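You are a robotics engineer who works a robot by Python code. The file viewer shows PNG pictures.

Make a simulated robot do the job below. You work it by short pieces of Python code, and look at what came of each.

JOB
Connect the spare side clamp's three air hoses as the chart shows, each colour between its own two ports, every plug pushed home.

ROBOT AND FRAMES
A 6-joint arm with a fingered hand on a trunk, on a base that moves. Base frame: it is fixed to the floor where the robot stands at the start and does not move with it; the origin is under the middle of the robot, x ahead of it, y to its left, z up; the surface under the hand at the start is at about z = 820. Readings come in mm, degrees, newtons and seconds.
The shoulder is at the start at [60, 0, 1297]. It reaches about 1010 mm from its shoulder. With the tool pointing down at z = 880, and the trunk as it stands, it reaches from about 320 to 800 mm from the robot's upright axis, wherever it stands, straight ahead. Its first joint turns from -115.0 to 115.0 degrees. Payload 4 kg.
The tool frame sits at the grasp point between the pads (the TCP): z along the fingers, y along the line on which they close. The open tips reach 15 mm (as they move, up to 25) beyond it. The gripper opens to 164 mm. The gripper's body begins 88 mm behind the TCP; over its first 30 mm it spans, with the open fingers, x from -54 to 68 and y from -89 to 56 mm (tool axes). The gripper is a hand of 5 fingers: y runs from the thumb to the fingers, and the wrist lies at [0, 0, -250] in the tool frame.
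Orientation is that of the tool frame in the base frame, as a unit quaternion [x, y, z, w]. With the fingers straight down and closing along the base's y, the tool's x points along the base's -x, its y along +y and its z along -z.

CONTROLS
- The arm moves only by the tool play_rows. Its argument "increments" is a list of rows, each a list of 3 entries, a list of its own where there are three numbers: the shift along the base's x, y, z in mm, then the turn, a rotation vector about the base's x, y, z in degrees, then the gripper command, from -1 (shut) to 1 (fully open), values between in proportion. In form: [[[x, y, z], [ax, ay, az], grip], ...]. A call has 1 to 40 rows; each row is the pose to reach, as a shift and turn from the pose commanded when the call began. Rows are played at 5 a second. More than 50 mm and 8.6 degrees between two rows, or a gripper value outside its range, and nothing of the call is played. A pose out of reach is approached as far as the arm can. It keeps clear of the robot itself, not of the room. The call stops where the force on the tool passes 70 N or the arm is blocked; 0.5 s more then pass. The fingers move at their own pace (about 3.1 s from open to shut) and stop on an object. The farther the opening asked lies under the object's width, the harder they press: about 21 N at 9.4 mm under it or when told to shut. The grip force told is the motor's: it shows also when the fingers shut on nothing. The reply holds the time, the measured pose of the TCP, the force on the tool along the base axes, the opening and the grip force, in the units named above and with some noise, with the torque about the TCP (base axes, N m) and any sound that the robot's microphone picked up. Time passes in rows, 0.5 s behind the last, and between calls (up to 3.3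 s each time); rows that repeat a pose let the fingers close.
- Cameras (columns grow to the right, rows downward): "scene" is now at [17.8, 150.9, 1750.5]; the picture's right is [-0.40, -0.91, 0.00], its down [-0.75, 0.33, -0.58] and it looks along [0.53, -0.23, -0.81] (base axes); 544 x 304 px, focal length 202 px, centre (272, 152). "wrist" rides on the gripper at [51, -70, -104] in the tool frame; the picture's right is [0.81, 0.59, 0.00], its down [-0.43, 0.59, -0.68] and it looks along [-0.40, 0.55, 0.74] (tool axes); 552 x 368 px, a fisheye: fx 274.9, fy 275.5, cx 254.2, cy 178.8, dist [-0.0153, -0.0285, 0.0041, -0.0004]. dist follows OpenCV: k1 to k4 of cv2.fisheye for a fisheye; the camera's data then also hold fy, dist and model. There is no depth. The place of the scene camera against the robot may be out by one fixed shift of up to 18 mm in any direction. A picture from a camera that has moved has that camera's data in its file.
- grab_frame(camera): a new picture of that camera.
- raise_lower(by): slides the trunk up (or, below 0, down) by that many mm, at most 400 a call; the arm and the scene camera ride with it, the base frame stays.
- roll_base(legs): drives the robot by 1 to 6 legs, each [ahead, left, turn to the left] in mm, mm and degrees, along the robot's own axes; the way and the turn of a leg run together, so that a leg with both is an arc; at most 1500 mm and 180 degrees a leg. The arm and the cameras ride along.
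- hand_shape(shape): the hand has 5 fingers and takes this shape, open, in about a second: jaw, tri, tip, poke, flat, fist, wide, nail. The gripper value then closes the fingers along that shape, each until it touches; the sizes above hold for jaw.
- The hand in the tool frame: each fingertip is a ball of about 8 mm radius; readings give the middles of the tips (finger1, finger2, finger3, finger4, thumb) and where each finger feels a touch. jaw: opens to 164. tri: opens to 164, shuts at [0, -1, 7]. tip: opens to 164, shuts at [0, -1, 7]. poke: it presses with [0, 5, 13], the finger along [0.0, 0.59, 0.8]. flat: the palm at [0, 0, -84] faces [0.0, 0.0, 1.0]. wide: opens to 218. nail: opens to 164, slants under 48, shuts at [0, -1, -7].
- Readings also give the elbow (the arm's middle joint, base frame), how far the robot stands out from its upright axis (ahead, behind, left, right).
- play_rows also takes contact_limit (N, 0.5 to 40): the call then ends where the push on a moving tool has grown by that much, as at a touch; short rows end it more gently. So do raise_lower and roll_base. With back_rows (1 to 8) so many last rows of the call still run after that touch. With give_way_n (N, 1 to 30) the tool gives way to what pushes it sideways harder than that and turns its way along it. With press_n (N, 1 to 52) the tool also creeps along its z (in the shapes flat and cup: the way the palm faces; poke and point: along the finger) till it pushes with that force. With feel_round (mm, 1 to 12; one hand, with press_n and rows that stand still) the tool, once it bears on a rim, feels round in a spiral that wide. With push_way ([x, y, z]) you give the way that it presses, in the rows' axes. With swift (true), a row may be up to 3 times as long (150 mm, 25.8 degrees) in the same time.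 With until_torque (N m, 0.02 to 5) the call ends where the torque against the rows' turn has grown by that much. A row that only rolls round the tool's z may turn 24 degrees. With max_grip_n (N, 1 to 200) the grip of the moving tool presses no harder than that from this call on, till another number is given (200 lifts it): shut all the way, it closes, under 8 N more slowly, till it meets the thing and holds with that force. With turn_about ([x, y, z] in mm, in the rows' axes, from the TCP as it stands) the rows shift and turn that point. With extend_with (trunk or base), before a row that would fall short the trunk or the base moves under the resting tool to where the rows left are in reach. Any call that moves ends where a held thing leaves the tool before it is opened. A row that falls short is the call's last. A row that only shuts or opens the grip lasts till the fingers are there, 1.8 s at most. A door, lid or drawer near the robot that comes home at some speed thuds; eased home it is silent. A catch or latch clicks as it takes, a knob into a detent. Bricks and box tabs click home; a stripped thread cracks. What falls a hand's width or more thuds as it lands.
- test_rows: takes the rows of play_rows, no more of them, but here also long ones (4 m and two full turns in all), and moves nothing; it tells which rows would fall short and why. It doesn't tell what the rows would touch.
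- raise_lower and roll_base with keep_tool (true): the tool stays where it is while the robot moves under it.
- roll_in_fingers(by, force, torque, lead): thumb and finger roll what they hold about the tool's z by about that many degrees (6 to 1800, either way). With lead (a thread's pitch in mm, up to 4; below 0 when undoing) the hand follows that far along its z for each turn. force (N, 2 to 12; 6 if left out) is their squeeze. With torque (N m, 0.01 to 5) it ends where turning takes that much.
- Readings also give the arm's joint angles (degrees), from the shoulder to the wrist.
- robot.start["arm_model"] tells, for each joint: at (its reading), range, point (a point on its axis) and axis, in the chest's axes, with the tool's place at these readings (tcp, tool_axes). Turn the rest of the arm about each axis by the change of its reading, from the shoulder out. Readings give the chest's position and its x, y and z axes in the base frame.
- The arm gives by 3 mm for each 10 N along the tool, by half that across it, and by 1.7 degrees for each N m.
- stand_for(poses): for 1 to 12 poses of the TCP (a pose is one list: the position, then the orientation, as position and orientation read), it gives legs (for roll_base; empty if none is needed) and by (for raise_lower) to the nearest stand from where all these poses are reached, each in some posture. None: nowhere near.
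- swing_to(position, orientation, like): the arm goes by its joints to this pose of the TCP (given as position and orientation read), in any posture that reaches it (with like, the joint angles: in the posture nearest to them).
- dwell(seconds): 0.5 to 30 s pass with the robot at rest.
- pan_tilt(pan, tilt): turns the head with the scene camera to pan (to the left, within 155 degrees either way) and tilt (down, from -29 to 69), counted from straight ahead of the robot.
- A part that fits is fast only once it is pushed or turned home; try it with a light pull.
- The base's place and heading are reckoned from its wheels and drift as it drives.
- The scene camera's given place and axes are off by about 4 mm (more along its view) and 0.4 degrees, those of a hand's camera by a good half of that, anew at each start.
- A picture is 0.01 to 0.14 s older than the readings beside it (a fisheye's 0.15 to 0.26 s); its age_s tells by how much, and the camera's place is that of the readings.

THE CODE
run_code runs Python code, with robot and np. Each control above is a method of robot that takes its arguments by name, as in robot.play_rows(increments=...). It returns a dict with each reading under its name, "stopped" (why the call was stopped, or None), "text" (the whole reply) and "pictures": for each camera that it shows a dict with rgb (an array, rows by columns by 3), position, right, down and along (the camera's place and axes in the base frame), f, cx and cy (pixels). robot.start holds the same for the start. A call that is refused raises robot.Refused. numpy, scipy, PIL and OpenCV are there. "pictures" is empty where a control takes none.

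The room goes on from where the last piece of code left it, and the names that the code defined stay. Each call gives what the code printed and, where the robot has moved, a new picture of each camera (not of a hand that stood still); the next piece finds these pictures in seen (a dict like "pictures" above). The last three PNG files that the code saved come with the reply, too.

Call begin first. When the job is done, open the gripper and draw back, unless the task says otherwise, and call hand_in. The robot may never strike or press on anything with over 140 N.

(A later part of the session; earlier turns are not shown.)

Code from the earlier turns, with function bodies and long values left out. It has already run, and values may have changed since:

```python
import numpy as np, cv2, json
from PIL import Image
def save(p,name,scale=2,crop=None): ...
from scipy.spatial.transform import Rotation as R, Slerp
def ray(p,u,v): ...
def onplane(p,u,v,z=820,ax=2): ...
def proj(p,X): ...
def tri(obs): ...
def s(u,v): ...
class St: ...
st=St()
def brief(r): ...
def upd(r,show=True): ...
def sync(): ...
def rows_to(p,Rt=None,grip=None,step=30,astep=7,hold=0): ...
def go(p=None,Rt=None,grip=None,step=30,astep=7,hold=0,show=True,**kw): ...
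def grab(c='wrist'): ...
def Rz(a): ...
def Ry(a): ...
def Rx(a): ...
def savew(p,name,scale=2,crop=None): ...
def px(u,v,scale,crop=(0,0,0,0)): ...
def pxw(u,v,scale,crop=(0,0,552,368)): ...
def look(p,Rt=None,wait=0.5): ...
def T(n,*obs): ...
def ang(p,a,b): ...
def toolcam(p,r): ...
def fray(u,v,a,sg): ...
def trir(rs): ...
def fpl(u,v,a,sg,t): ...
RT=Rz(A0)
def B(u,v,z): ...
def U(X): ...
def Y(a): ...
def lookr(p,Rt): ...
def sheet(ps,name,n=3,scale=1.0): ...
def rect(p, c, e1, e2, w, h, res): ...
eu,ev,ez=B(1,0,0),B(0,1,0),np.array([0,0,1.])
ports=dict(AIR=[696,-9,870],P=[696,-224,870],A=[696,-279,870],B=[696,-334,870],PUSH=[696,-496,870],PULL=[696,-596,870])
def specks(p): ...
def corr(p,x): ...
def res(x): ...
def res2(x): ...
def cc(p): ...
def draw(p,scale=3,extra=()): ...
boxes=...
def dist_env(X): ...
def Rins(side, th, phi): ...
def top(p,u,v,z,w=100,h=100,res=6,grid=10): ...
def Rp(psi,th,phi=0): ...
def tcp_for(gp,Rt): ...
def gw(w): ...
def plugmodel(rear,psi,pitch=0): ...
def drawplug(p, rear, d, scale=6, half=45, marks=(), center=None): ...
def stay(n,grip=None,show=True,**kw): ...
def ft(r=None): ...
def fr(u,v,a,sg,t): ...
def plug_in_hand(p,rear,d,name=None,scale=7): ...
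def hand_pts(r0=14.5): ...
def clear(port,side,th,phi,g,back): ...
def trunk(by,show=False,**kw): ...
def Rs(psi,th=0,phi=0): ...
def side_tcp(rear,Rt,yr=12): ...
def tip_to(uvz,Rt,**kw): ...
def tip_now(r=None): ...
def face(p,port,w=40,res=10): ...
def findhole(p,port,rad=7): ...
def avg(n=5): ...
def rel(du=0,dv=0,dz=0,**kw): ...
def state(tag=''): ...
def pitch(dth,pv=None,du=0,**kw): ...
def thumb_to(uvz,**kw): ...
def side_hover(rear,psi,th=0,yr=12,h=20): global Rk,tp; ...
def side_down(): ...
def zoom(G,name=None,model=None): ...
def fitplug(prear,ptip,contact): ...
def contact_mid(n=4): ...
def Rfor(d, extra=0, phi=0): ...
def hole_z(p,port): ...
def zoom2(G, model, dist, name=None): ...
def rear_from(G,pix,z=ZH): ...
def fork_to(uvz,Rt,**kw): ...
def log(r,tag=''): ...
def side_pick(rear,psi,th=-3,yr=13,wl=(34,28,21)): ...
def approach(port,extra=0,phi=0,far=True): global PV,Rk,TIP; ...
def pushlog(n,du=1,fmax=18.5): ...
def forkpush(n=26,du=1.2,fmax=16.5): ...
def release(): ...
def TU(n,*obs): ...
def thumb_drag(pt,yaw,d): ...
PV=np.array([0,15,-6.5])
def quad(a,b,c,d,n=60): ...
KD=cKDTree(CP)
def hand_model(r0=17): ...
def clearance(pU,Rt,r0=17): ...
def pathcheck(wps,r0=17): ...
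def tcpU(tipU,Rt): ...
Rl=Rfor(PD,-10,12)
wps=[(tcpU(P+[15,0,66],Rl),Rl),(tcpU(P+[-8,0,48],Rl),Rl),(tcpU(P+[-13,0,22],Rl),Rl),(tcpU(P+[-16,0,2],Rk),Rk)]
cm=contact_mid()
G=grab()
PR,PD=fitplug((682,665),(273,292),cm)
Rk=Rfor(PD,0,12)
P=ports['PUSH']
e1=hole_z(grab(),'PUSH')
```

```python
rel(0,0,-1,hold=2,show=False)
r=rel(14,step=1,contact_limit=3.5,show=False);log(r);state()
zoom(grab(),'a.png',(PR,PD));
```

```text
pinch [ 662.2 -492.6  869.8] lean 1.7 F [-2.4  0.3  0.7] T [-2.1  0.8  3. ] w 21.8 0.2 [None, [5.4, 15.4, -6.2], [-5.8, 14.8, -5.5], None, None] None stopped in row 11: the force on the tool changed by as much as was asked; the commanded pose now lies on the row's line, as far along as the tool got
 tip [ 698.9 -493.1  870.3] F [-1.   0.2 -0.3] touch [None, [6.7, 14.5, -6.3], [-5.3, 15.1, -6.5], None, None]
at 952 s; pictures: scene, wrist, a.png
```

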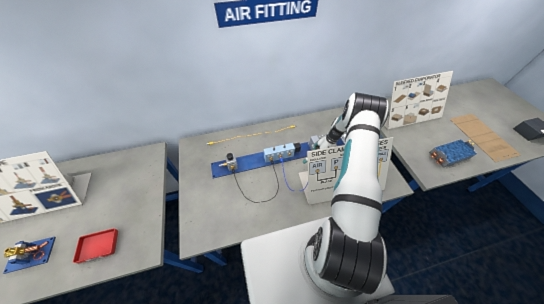

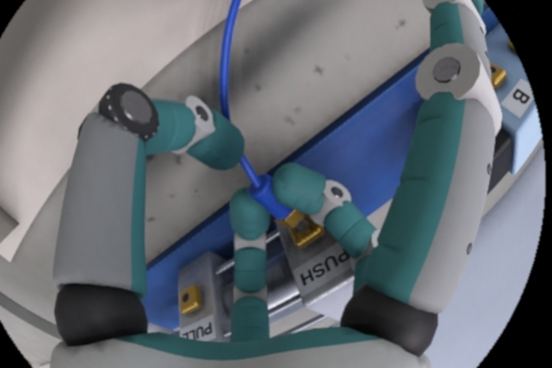

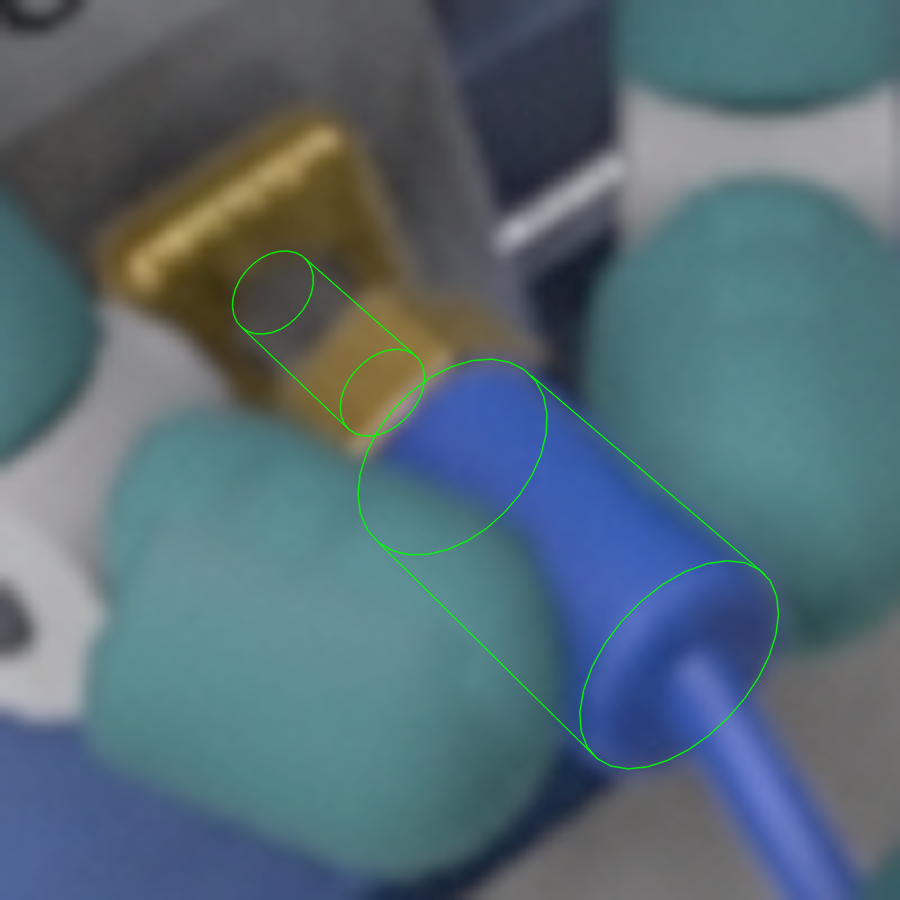

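```python
rel(0,-0.8,0,hold=2,show=False)
pushlog(6,1.0,7);state()
zoom(grab(),'a.png');
```

```text
0 pinch [ 661.6 -492.8  870.7] lean 1.7 F [-2.6  0.3 -0.6] T [-4.  -0.5  2. ] w 20.7 0.1 [None, [5.8, 14.5, -5.9], [-5.2, 14.5, -4.6], None, None] None None
1 pinch [ 663.  -492.5  871.5] lean 1.6 F [-4.4  0.6 -0.4] T [ 0.6 -5.   1. ] w 20.6 0.0 [None, [6.2, 15.7, -5.9], [-5.9, 15.2, -6.0], None, None] None None
2 pinch [ 663.  -492.1  871.9] lean 1.6 F [-5.8 -0.6 -0.3] T [-2.4 -5.3 -1. ] w 20.6 0.1 [None, [6.6, 14.9, -6.5], [-6.0, 15.8, -6.5], None, None] None None
3 pinch [ 662.1 -492.2  870. ] lean 1.5 F [-7.3 -0.  -0.2] T [-0.4 -5.1  0. ] w 20.9 0.2 [None, [6.5, 13.9, -6.2], [-6.4, 14.2, -5.6], None, None] None None
 tip [ 699.5 -492.8  869.3] F [-8.1  0.1 -0.4] touch [None, [6.4, 14.4, -6.2], [-5.8, 14.2, -6.0], None, None]
at 958 s; pictures: scene, wrist, a.png
```

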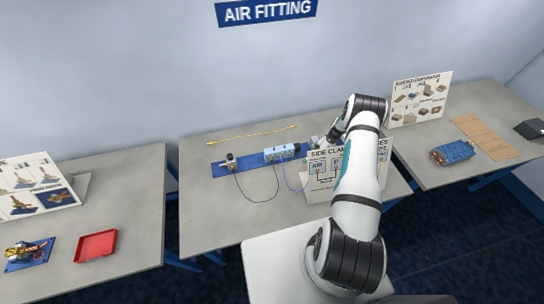

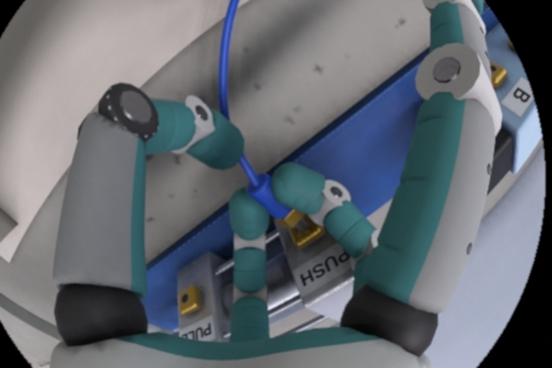

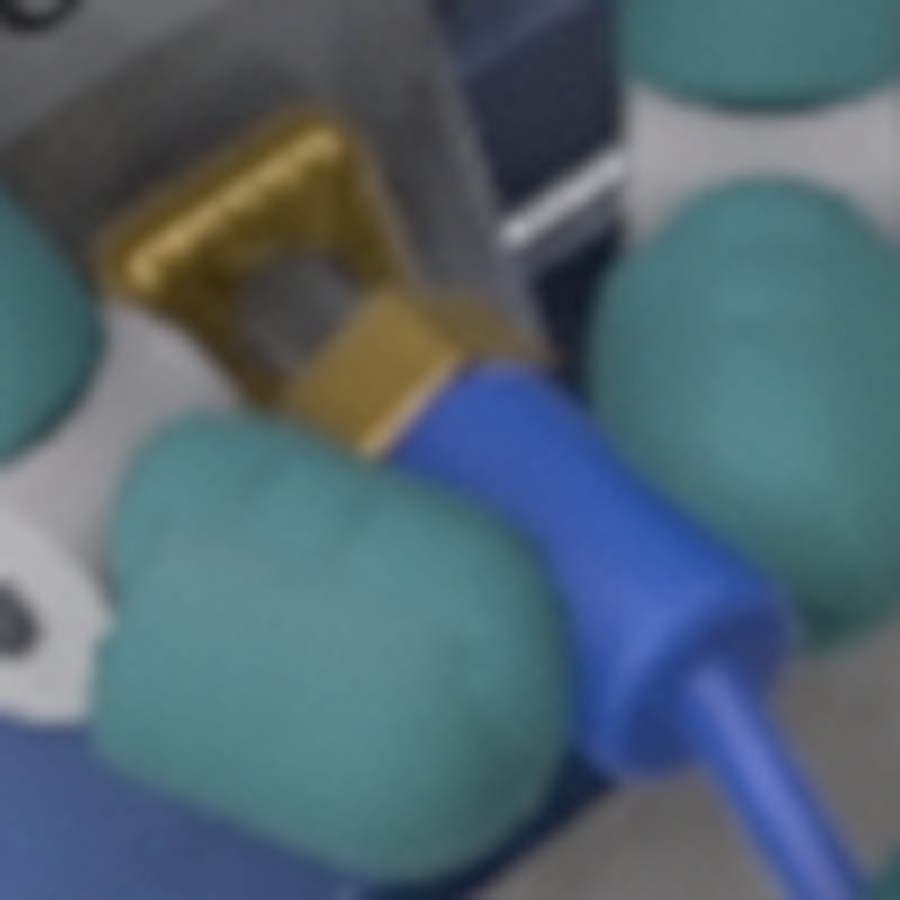

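```python
r=rel(-5.5,step=1.5,hold=2,show=False);log(r)
r=rel(0,-1.3,-1.3,hold=3,show=False);state()
zoom2(grab(),(PR,PD),1.5,'a.png');zoom(grab(),'b.png');
```

```text
pinch [ 659.7 -493.4  871.4] lean 1.6 F [-1.9 -0.1 -0.2] T [-0.9 -1.1  1. ] w 21.5 0.0 [None, [7.2, 16.7, -6.0], [-4.6, 15.7, -4.4], None, None] None None
 tip [ 696.9 -494.9  869.6] F [-0.   0.1 -0. ] touch [None, [6.1, 15.1, -6.6], [-7.2, 14.8, -6.5], None, None]
at 962 s; pictures: scene, wrist, a.png, b.png
```

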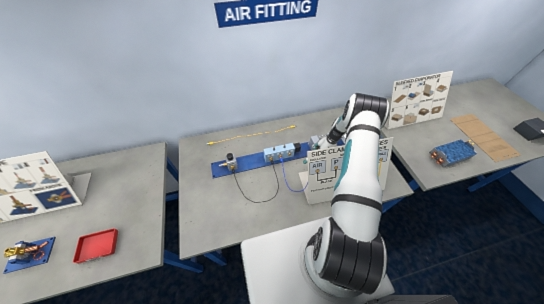

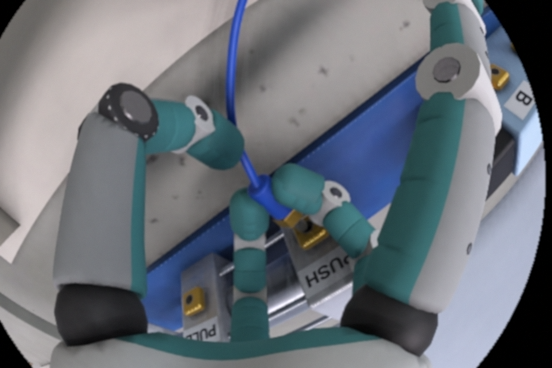

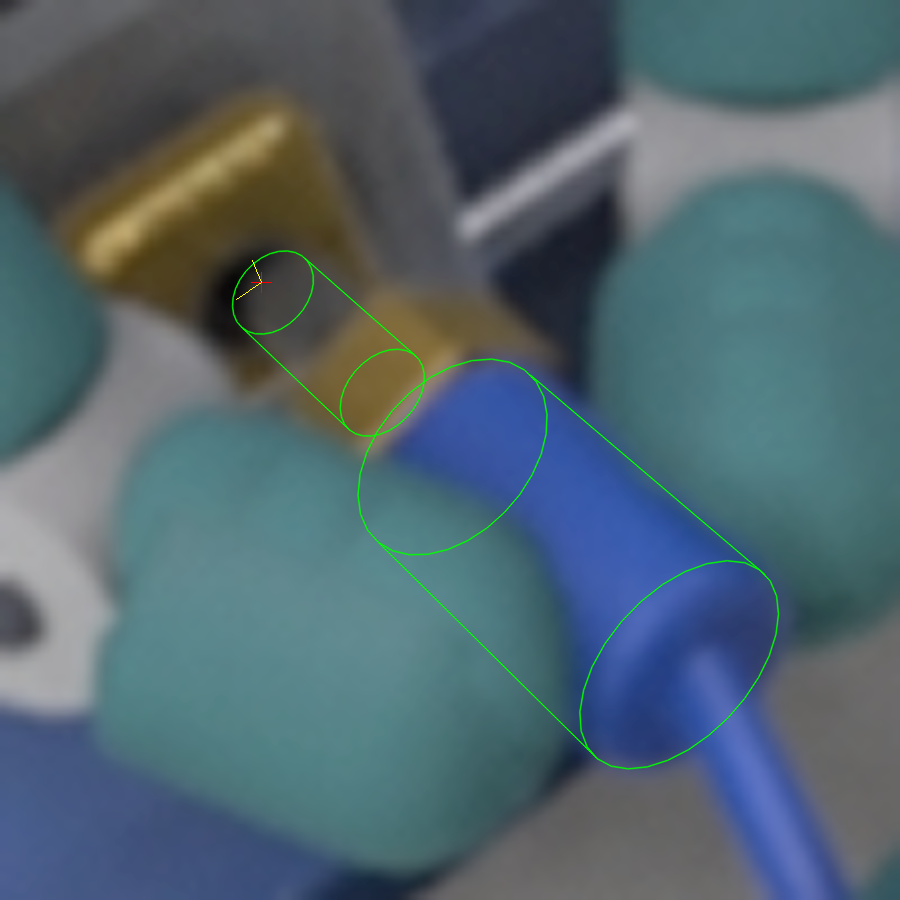

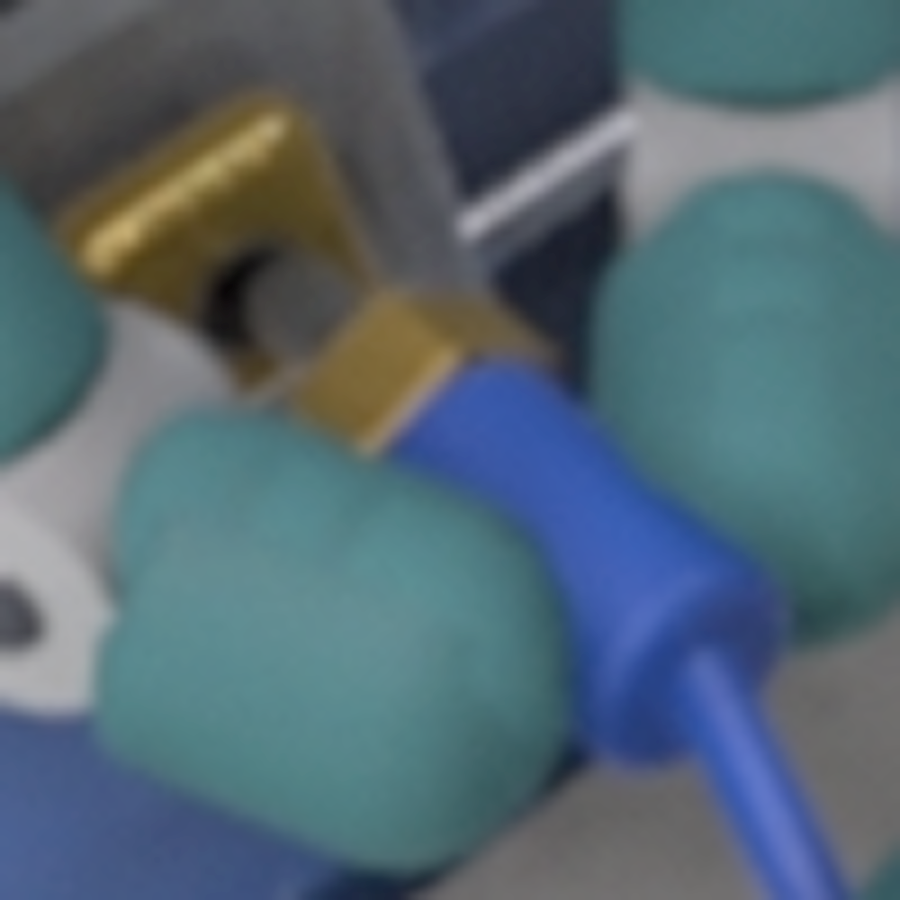

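```python
r=rel(0,1.2,-0.2,hold=3,show=False);state();a1=zoom(grab())
r=rel(12,step=1,contact_limit=3.5,show=False);log(r);state()
a2=zoom(grab());Image.fromarray(np.hstack([a1[:600,:600],a2[:600,:600]])).save('a.png')
```

```text
tip [ 698.1 -494.3  868.1] F [ 0.   0.1 -0.1] touch [None, [6.3, 14.1, -6.3], [-5.6, 14.9, -6.4], None, None]
 pinch [ 664.  -492.8  869. ] lean 1.7 F [-1.   0.8  0.2] T [-3.2 -7.4  9. ] w 20.7 0.1 [None, [6.5, 15.3, -5.6], [-5.8, 14.1, -6.1], None, None] None stopped in row 7: the force on the tool changed by as much as was asked; the commanded pose now lies on the row's line, as far along as the tool got
 tip [ 701.4 -493.2  868.4] F [-0.9  1.1 -0.2] touch [None, [6.2, 15.6, -5.7], [-5.8, 14.9, -6.0], None, None]
at 969 s; pictures: scene, wrist, a.png
```

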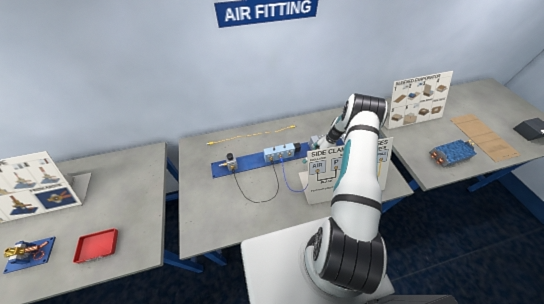

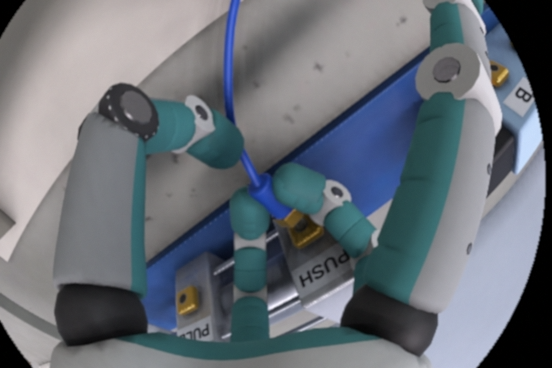

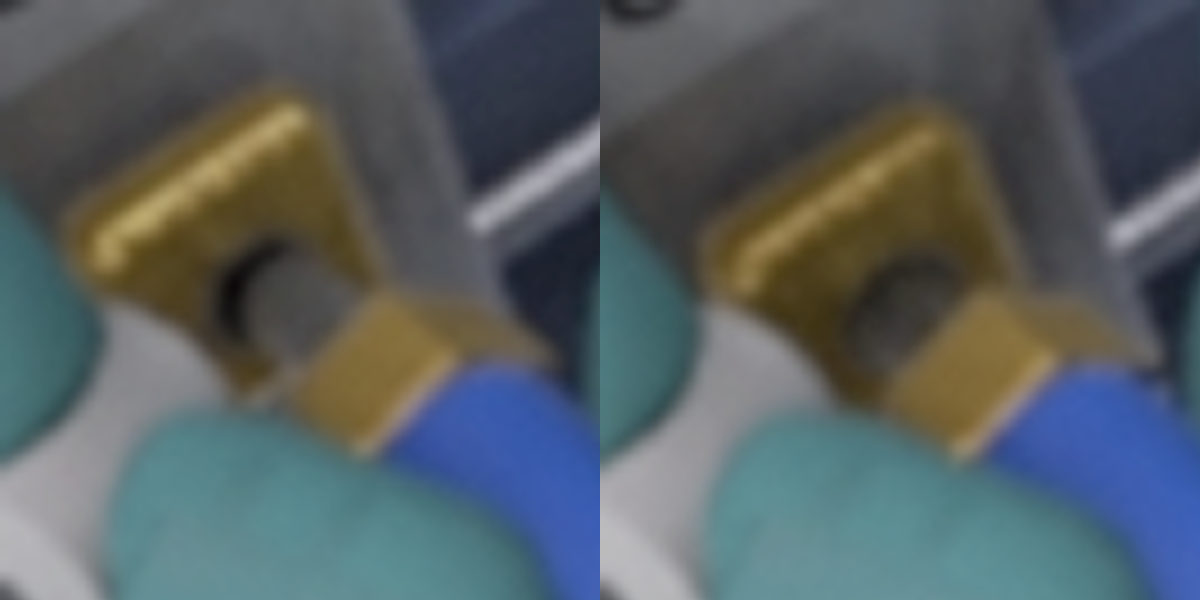

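```python
rel(0,0.6,0,hold=2,show=False)
pushlog(9,1.0,6);state()
zoom(grab(),'a.png');
```

```text
0 pinch [ 664.1 -492.5  869.2] lean 1.6 F [-3.1  0.4 -0.2] T [-0.6 -3.1  9. ] w 20.9 0.0 [None, [5.9, 15.3, -5.7], [-5.6, 15.6, -6.5], None, None] None None
1 pinch [ 664.5 -492.6  868.8] lean 1.7 F [-4.4  1.4 -0. ] T [ -2.6 -12.4   8. ] w 22.1 0.1 [None, [6.1, 15.0, -6.1], [-6.2, 15.0, -6.6], None, None] None None
2 pinch [ 665.  -492.   869.9] lean 1.7 F [-4.6  0.4 -0.6] T [-2.2 -7.3  6. ] w 20.2 0.0 [None, [6.3, 15.5, -6.2], [-5.5, 15.0, -5.8], None, None] None None
3 pinch [ 665.4 -492.1  870. ] lean 1.7 F [-6.4  1.2 -0.2] T [ -1.7 -11.3  12. ] w 21.4 0.2 [None, [5.6, 14.3, -5.8], [-5.8, 14.9, -5.8], None, None] None None
 tip [ 702.9 -492.7  869.4] F [-6.5  0.9 -0.6] touch [None, [6.3, 15.2, -5.9], [-5.6, 15.2, -6.2], None, None]
at 974 s; pictures: scene, wrist, a.png
```

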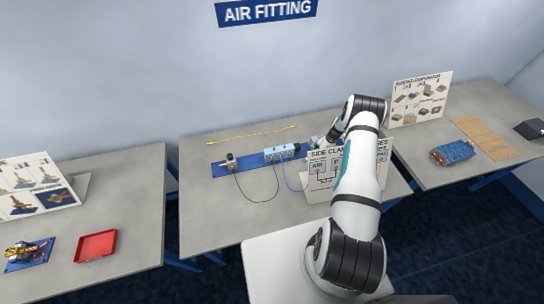

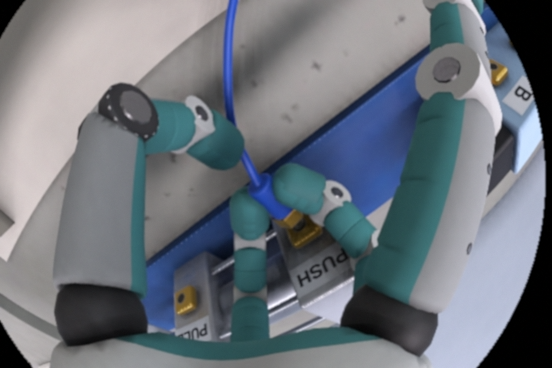

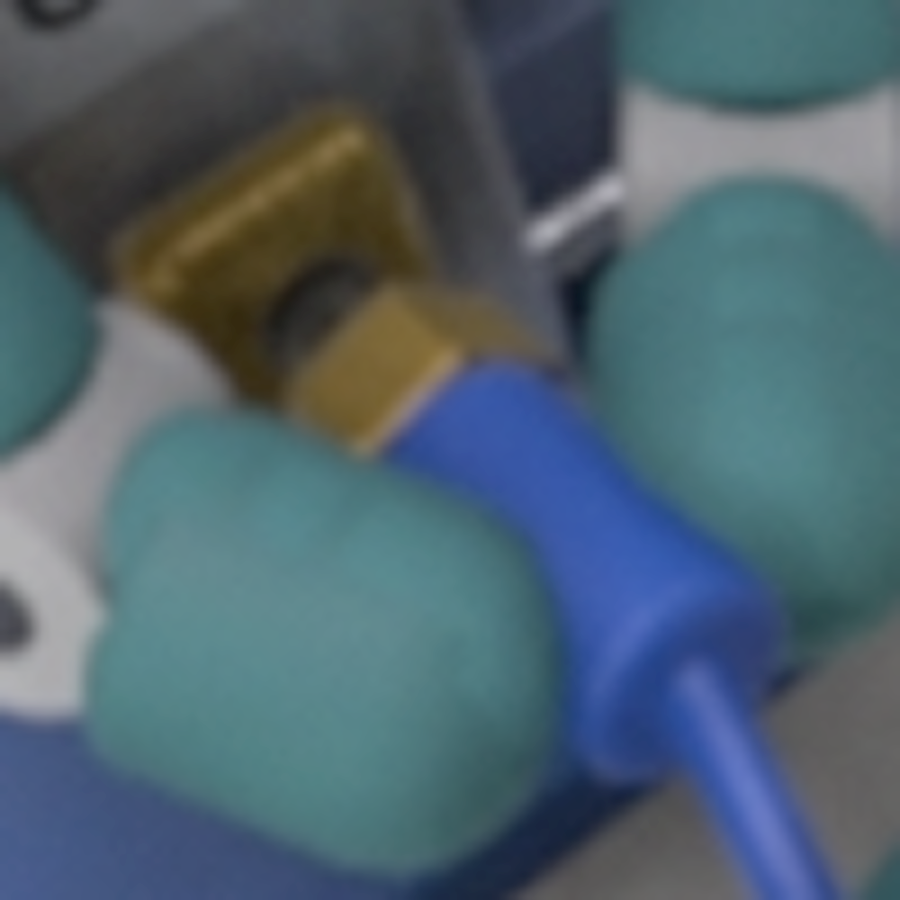

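```python
boxes['c1']=([705,-512.5,828.5],[761,-472.5,909]);boxes['c2']=([705,-612.5,828.5],[761,-572.5,909]);boxes['rods']=([709,-572.5,844],[758,-512.5,903])
P=np.array([698.7,-492.5,869.3]);ports['PUSH']=P
print(st.r['fingertips'])
def cl2(pU,Rt):
    Pp,rad,N=hand_model(17);X=np.array(pU)+(RT.inv()*Rt).apply(Pp);N=np.array(N)
    d=KD.query(X)[0]-rad;d2,w=dist_env(X);d2=d2-rad
    return 'cam %d wrist %d f2 %.1f f3 %.1f'%(d[N=='cam'].min(),d[[n.startswith('body') for n in N]].min(),d2[N=='f2'].min(),d2[N=='f3'].min())
for du in(4,13.5):
  for phi in(12,6,3,0):
    print(du,phi,[cl2(tcpU(P+[du,0,0],Rfor(PD,ex,phi)),Rfor(PD,ex,phi)) for ex in(0,3,6)])
```

```text
[[113.2, -36.8, -11.8], [11.2, 15.4, -7.3], [-11.7, 15.2, -7.9], [-110.5, -35.8, -8.2], [1.0, -17.0, -7.0]]
4 12 ['cam 16 wrist 40 f2 0.6 f3 3.8', 'cam 10 wrist 28 f2 2.0 f3 5.4', 'cam 4 wrist 15 f2 3.4 f3 7.0']
4 6 ['cam 8 wrist 38 f2 3.3 f3 3.8', 'cam 2 wrist 26 f2 4.5 f3 5.4', 'cam -4 wrist 14 f2 5.7 f3 7.1']
4 3 ['cam 5 wrist 38 f2 4.8 f3 3.8', 'cam 0 wrist 25 f2 5.9 f3 5.4', 'cam -7 wrist 14 f2 7.0 f3 7.1']
4 0 ['cam 3 wrist 37 f2 6.3 f3 3.8', 'cam -3 wrist 25 f2 7.3 f3 5.4', 'cam -10 wrist 13 f2 8.3 f3 7.1']
13.5 12 ['cam 23 wrist 49 f2 -4.0 f3 -5.7', 'cam 17 wrist 37 f2 -3.6 f3 -4.1', 'cam 10 wrist 25 f2 -3.1 f3 -2.5']
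13.5 6 ['cam 17 wrist 48 f2 -1.3 f3 -5.7', 'cam 10 wrist 36 f2 -0.6 f3 -4.1', 'cam 3 wrist 24 f2 0.1 f3 -2.4']
13.5 3 ['cam 14 wrist 47 f2 -0.1 f3 -5.7', 'cam 7 wrist 35 f2 0.5 f3 -4.1', 'cam 0 wrist 23 f2 1.2 f3 -2.4']
13.5 0 ['cam 12 wrist 46 f2 0.8 f3 -5.7', 'cam 5 wrist 34 f2 1.4 f3 -4.1', 'cam -1 wrist 22 f2 2.1 f3 -2.4']
at 974 s; pictures: none, as the robot has not moved
```

```python
def roll(dphi,pv=None,du=0,**kw):
    pv=PV if pv is None else pv
    Rw=R.from_rotvec(eu*dphi,degrees=True);c=st.p+st.R.apply(pv);Rn=Rw*st.R
    return go(c-Rn.apply(pv)+eu*du,Rn,**kw)
PV=np.array([0,15,-6.])
r=roll(-6,astep=1,hold=3,show=False,contact_limit=5);log(r);print(U(st.R.apply([0,0,-1])))
state()
pushlog(5,1.0,9);state()
zoom(grab(),'a.png');
```

```text
pinch [ 667.9 -493.2  868.4] lean 1.9 F [-3.  -0.1  0.1] T [-2.4 -5.3 -2. ] w 21.1 0.1 [None, [5.8, 15.8, -5.8], [-5.1, 15.7, -6.0], None, None] None None
[-0.  -0.1  1. ]
 tip [ 705.6 -493.7  868.6] F [-2.7  0.1 -0.2] touch [None, [5.4, 15.2, -6.1], [-6.7, 14.6, -6.9], None, None]
0 pinch [ 668.3 -492.7  868.7] lean 2.0 F [-3.8 -0.1 -0.8] T [-4.4 -5.5 -6. ] w 20.2 0.1 [None, [5.7, 15.3, -6.4], [-5.2, 15.2, -5.6], None, None] None None
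1 pinch [ 668.4 -492.6  868.6] lean 1.9 F [-5.2  0.6 -0.6] T [-3.4 -5.4 -4. ] w 21.8 0.1 [None, [6.2, 15.5, -6.3], [-6.0, 14.5, -5.6], None, None] None None
2 pinch [ 668.5 -492.3  868.6] lean 2.0 F [-7.8  0.4 -0.2] T [  3.6 -13.7 -15. ] w 22.1 0.1 [None, [6.1, 14.9, -5.6], [-5.7, 15.2, -6.7], None, None] None None
3 pinch [ 669.9 -493.   869.2] lean 2.1 F [-10.9  -0.2   0.8] T [ -0.2 -24.2 -18. ] w 21.3 0.1 [None, [6.2, 15.2, -5.8], [-5.9, 14.9, -6.5], None, None] None None
 tip [ 707.6 -493.8  869.5] F [-10.5  -0.3   0.9] touch [None, [5.7, 15.2, -6.5], [-6.7, 14.5, -5.3], None, None]
at 983 s; pictures: scene, wrist, a.png
```

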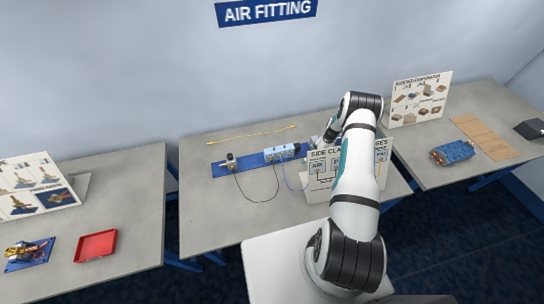

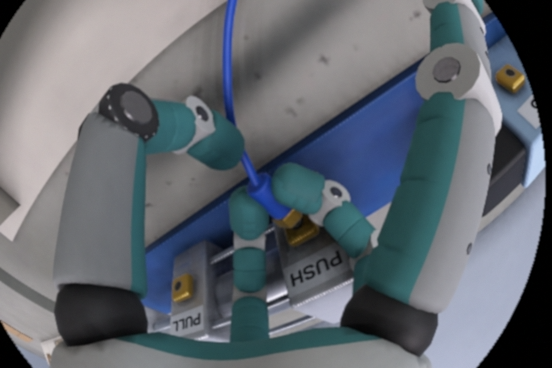

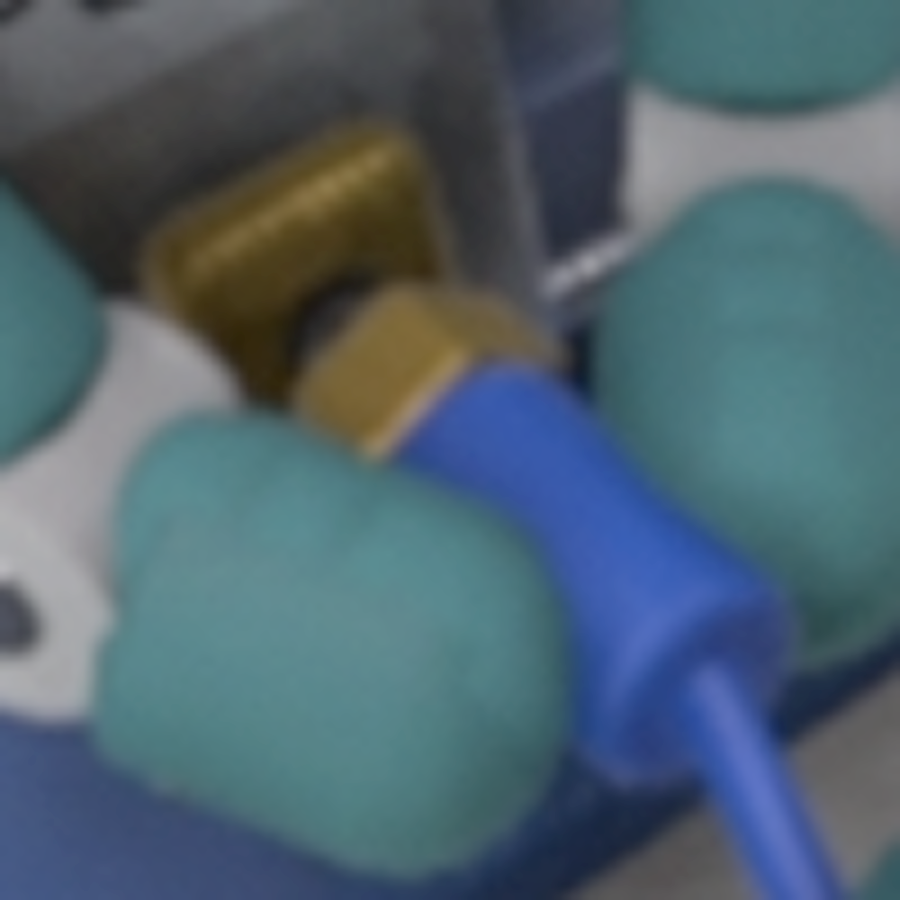

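```python
r=pitch(4,du=0,astep=1,hold=3,show=False,contact_limit=5);log(r);print(U(st.R.apply([0,0,-1])))
state();print(cl2(U(st.r['position']),st.R))
zoom(grab(),'a.png');
```

```text
pinch [ 668.9 -492.2  867.7] lean 5.3 F [-8.1  0.1 -0.2] T [-0.9 -1.1 -2. ] w 20.8 0.1 [None, [6.7, 15.3, -6.0], [-7.0, 15.6, -6.4], None, None] None None
[-0.1 -0.1  1. ]
 tip [ 706.3 -492.9  870.1] F [-7.9 -0.2 -0.6] touch [None, [6.8, 15.4, -5.7], [-7.3, 14.8, -5.7], None, None]
cam 3 wrist 25 f2 2.5 f3 2.5
at 986 s; pictures: scene, wrist, a.png
```

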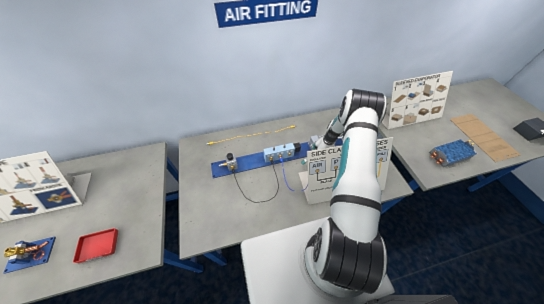

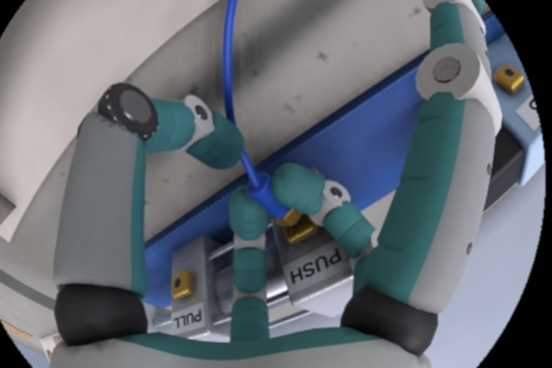

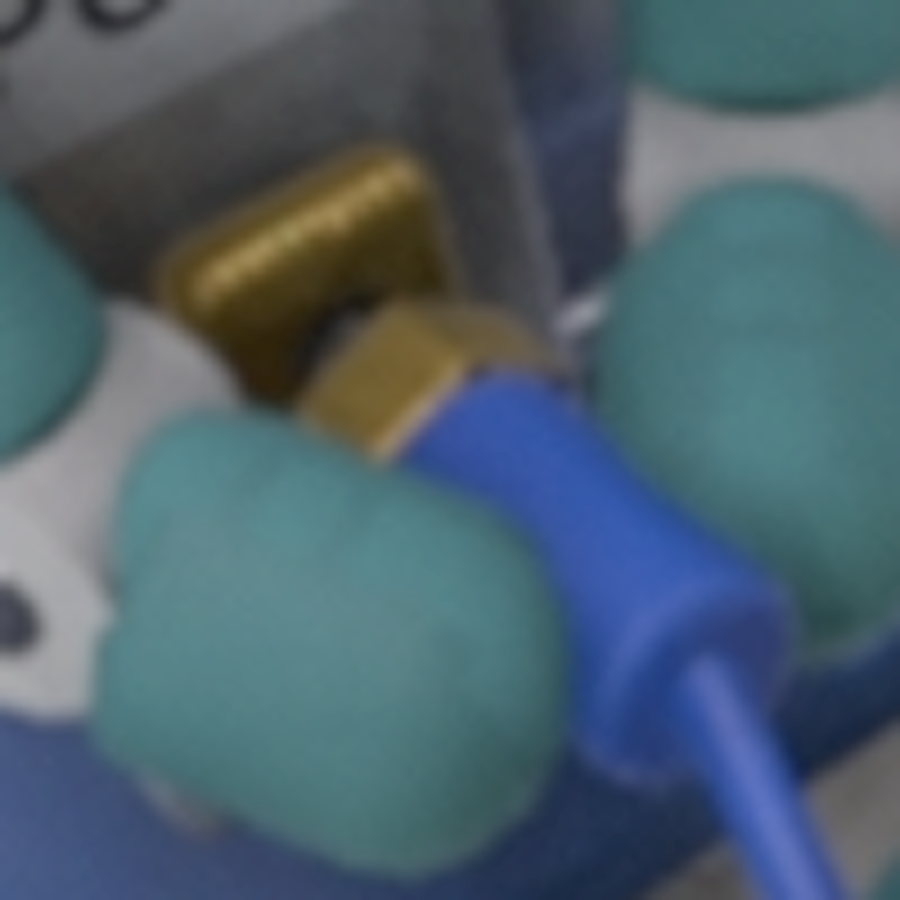

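```python
def pushT(n,du=1.2,fmax=18.5,tmax=.22):
    snapped=False;Fp=0
    for i in range(n):
        r=rel(du,hold=2,show=False);F=log(r,i);T=U(r['torque'])
        if r.get('heard'): snapped=True
        if -F[0]>fmax or r['stopped']: break
        if -F[0]<Fp-5: print('force fell');break
        if np.hypot(T[1],T[2])>tmax: print('torque');break
        Fp=-F[0]
    return snapped
r=rel(1.0,grip=gw(17),hold=4,show=False);log(r)
pushT(8,1.2,17);state();print(cl2(U(st.r['position']),st.R))
zoom(grab(),'a.png');
```

```text
pinch [ 672.7 -492.2  868.8] lean 5.7 F [-4.3 -0.1 -0.4] T [ 1.2 -1.9 -7. ] w 18.1 0.0 [None, [7.1, 11.3, -7.5], [-7.3, 11.3, -6.9], None, None] None None
0 pinch [ 672.3 -492.3  869.2] lean 5.6 F [-6.3  0.3  1.4] T [  3.5 -12.7 -13. ] w 17.4 0.0 [None, [7.5, 13.0, -6.8], [-5.8, 13.0, -6.3], None, None] None None
1 pinch [ 672.3 -492.1  869.2] lean 5.7 F [-10.9  -0.7   1.7] T [  4.2 -18.6 -16. ] w 17.5 0.0 [None, [5.5, 12.6, -6.4], [-7.2, 12.7, -6.1], None, None] None None
torque
 tip [ 709.7 -492.4  871.5] F [-12.2  -1.2   0.3] touch [None, [5.8, 14.0, -6.2], [-6.5, 13.0, -6.2], None, None]
cam 5 wrist 29 f2 1.4 f3 -1.0
at 991 s; pictures: scene, wrist, a.png
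```

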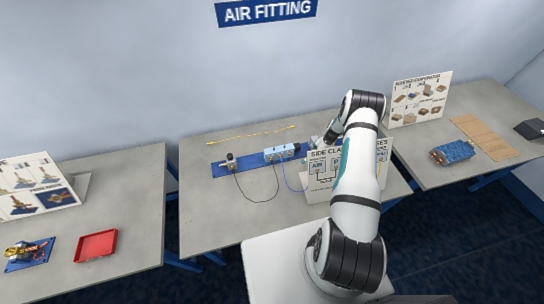

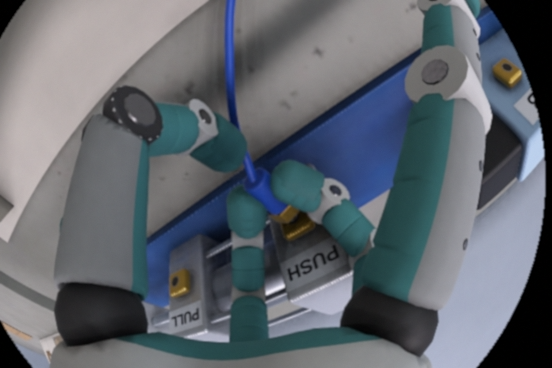

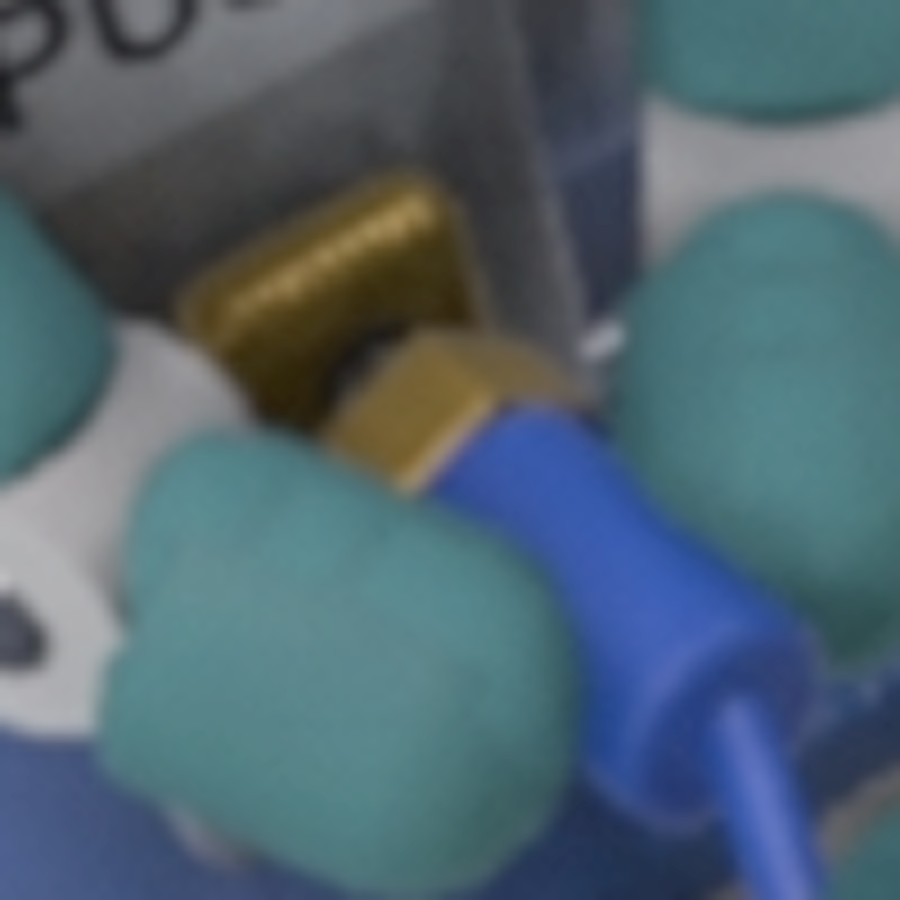

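```python
r=roll(1.5,astep=1,hold=1,show=False,contact_limit=6);log(r)
r=pitch(3,du=0,astep=1,hold=3,show=False,contact_limit=5);log(r);print(U(st.R.apply([0,0,-1])))
print(cl2(U(st.r['position']),st.R))
r=stay(4,gw(20.5),False);log(r)
state()
zoom(grab(),'a.png');
```

```text
pinch [ 672.2 -491.5  868.7] lean 6.1 F [-10.8  -1.6   1. ] T [  0.1 -18.1  -6. ] w 17.5 0.0 [None, [6.1, 13.9, -6.2], [-5.6, 14.0, -5.4], None, None] None None
 pinch [ 672.3 -492.7  867.9] lean 8.4 F [-10.5  -1.    0.7] T [-2.3 -6.3 -4. ] w 16.8 0.0 [None, [5.9, 14.6, -6.3], [-6.3, 13.0, -5.9], None, None] None None
[-0.1 -0.1  1. ]
cam 2 wrist 17 f2 0.5 f3 0.6
 pinch [ 669.2 -492.5  868.6] lean 8.5 F [-2.   0.5 -0.6] T [1.9 1.2 0. ] w 21.6 0.0 [None, [6.6, 15.0, -5.5], [-5.5, 15.3, -4.7], None, None] None None
 tip [ 706.5 -493.2  873. ] F [-2.7  0.4 -1.1] touch [None, [5.7, 15.6, -4.8], [-5.3, 14.9, -4.2], None, None]
at 998 s; pictures: scene, wrist, a.png
```

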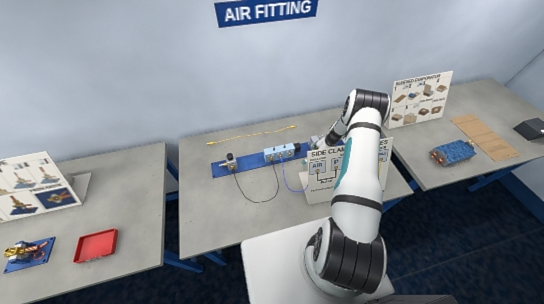

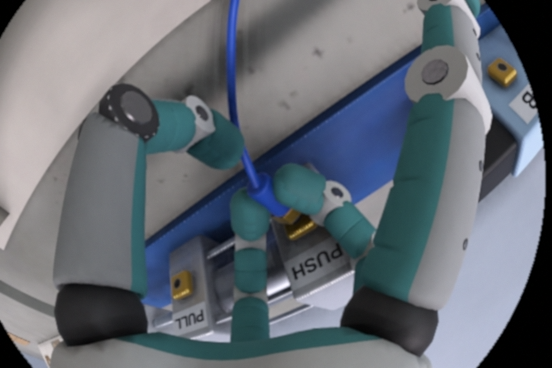

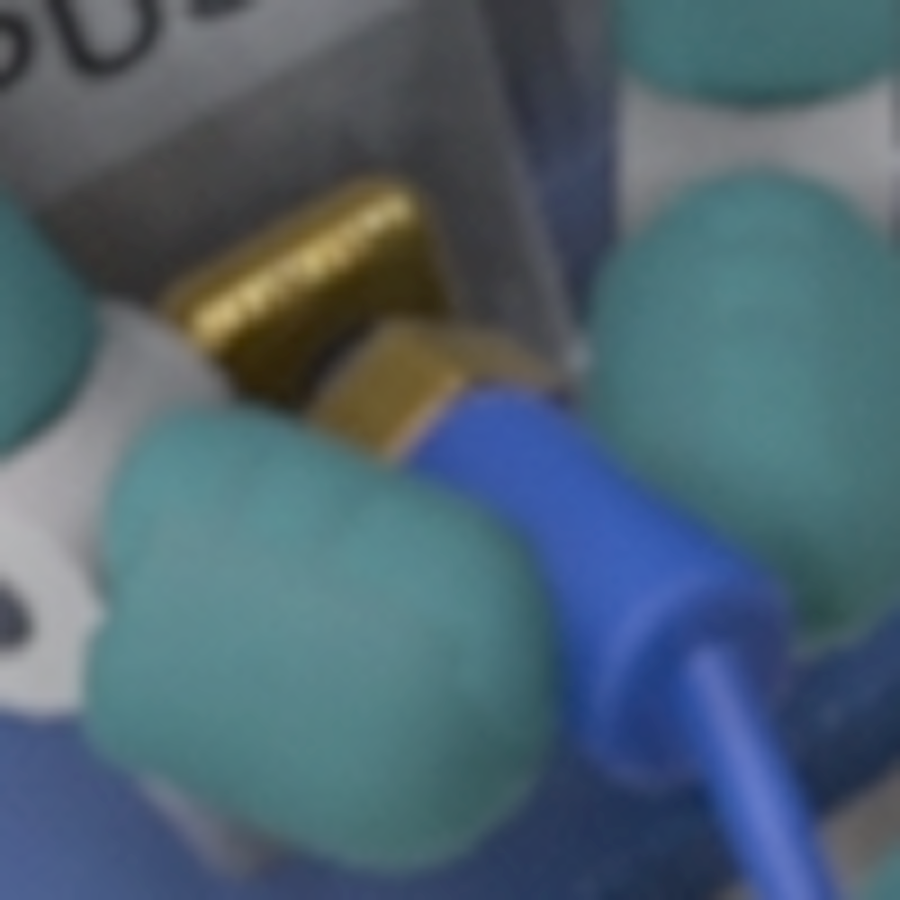

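```python
pushT(12,1.2,17,.25);state();print(cl2(U(st.r['position']),st.R))
zoom(grab(),'a.png');
```

```text
0 pinch [ 671.9 -490.   868.8] lean 8.9 F [-10.3  -0.4  -0.2] T [  4.5 -12.6 -12. ] w 20.6 0.2 [None, [5.5, 12.7, -5.4], [-6.2, 12.2, -5.7], None, None] None None
1 pinch [ 672.1 -489.9  868.8] lean 8.9 F [-12.3  -0.5   0.1] T [  3.9 -15.7  -9. ] w 20.1 0.0 [None, [6.1, 12.6, -6.1], [-7.0, 13.6, -6.9], None, None] None None
2 pinch [ 672.3 -490.   868.9] lean 8.9 F [-15.    0.1   0.3] T [ -3.7 -19.6 -12. ] w 19.8 0.1 [None, [6.1, 12.8, -6.5], [-6.5, 13.3, -6.2], None, None] None None
3 pinch [ 674.2 -491.8  868.3] lean 8.9 F [-17.8  -0.8   0.3] T [  4.5 -29.7 -24. ] w 20.6 0.1 [None, [5.6, 12.7, -6.6], [-7.1, 12.9, -7.1], None, None] None None
 tip [ 711.2 -492.6  873. ] F [-17.7  -1.    0.4] touch [None, [6.1, 13.8, -6.1], [-7.4, 14.0, -7.0], None, None]
cam 2 wrist 19 f2 0.6 f3 -1.1
at 1004 s; pictures: scene, wrist, a.png
```

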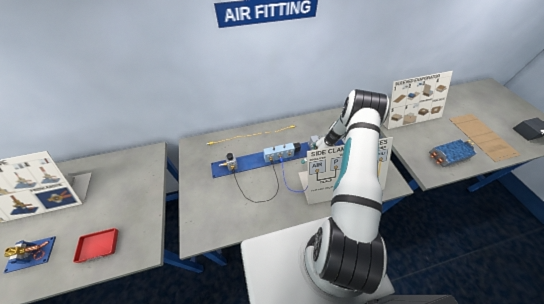

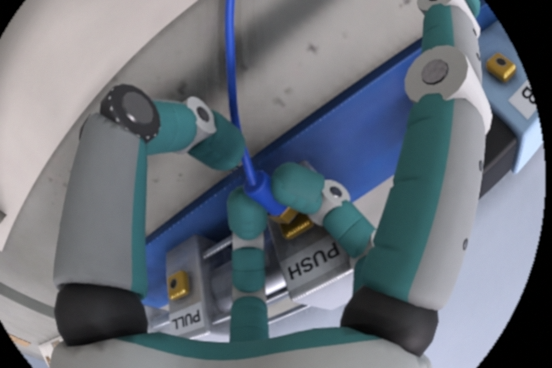

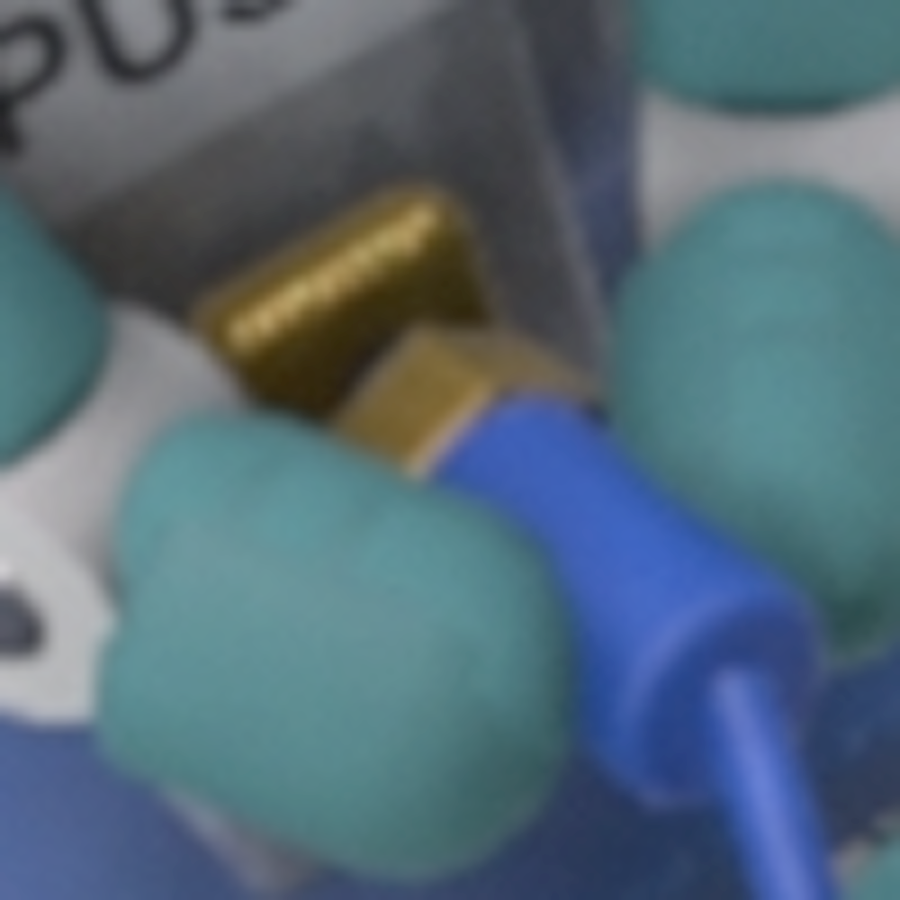

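```python
r=pitch(-1.5,du=-2.5,astep=1,hold=2,show=False);log(r)
ok=release();print(ok);state();print(cl2(U(st.r['position']),st.R))
zoom(grab(),'a.png');
```

```text
pinch [ 672.1 -492.   869.4] lean 7.7 F [-15.4   0.    1.8] T [  7.  -25.4 -23. ] w 20.7 0.1 [None, [5.7, 15.1, -5.9], [-6.9, 15.3, -5.4], None, None] None None
ease pinch [ 670.4 -491.6  868.7] lean 7.3 F [-9.9  0.6  1.9] T [  0.2 -10.    1. ] w 21.9 0.1 [None, [6.4, 17.2, -5.0], [-7.8, 16.9, -6.3], None, None] None None
ease pinch [ 667.6 -492.5  868.7] lean 7.3 F [-4.7  0.1  0.5] T [ 4.1 -0.5 -1. ] w 21.3 0.1 [None, [6.4, 17.0, -5.5], [-6.1, 17.2, -5.5], None, None] None None
ease pinch [ 668.  -492.9  868.9] lean 7.3 F [-0.5  0.4  0.3] T [-2.1  0.8 -4. ] w 21.7 0.0 [None, [6.5, 16.2, -5.0], [-5.7, 15.8, -4.8], None, None] None None
open pinch [ 667.7 -492.8  868.5] lean 7.3 F [ 1.9 -0.2 -1. ] T [1.4 5.2 3. ] w 26.8 0.1 [None, [5.7, 17.5, -7.1], [-5.7, 17.4, -5.4], None, None] None None
open pinch [ 667.1 -491.8  868.5] lean 7.3 F [-4.5 -0.3 -1.2] T [ 3.2 -1.6 -3. ] w 33.5 0.1 [None, [5.4, 21.0, -7.4], [-5.6, 19.8, -8.3], None, None] None None
open pinch [ 664.7 -491.8  867.6] lean 7.5 F [-8.3  0.4  0. ] T [ -2.8 -27.5 -22. ] w 42.1 0.0 [None, [6.3, 27.1, -6.5], [-37.0, 65.2, -40.8], None, None] None None
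open pinch [ 663.5 -490.   869. ] lean 7.6 F [-2.7  0.9  0.2] T [-2.9 -9.4 -3. ] w 50.4 0.1 [None, None, [-41.1, 65.3, -39.5], None, None] None None
True
 tip [ 701.6 -493.5  871.8] F [-0.1 -0.2 -0.1] touch None
cam 0 wrist 15 f2 5.3 f3 7.8
at 1015 s; pictures: scene, wrist, a.png
```

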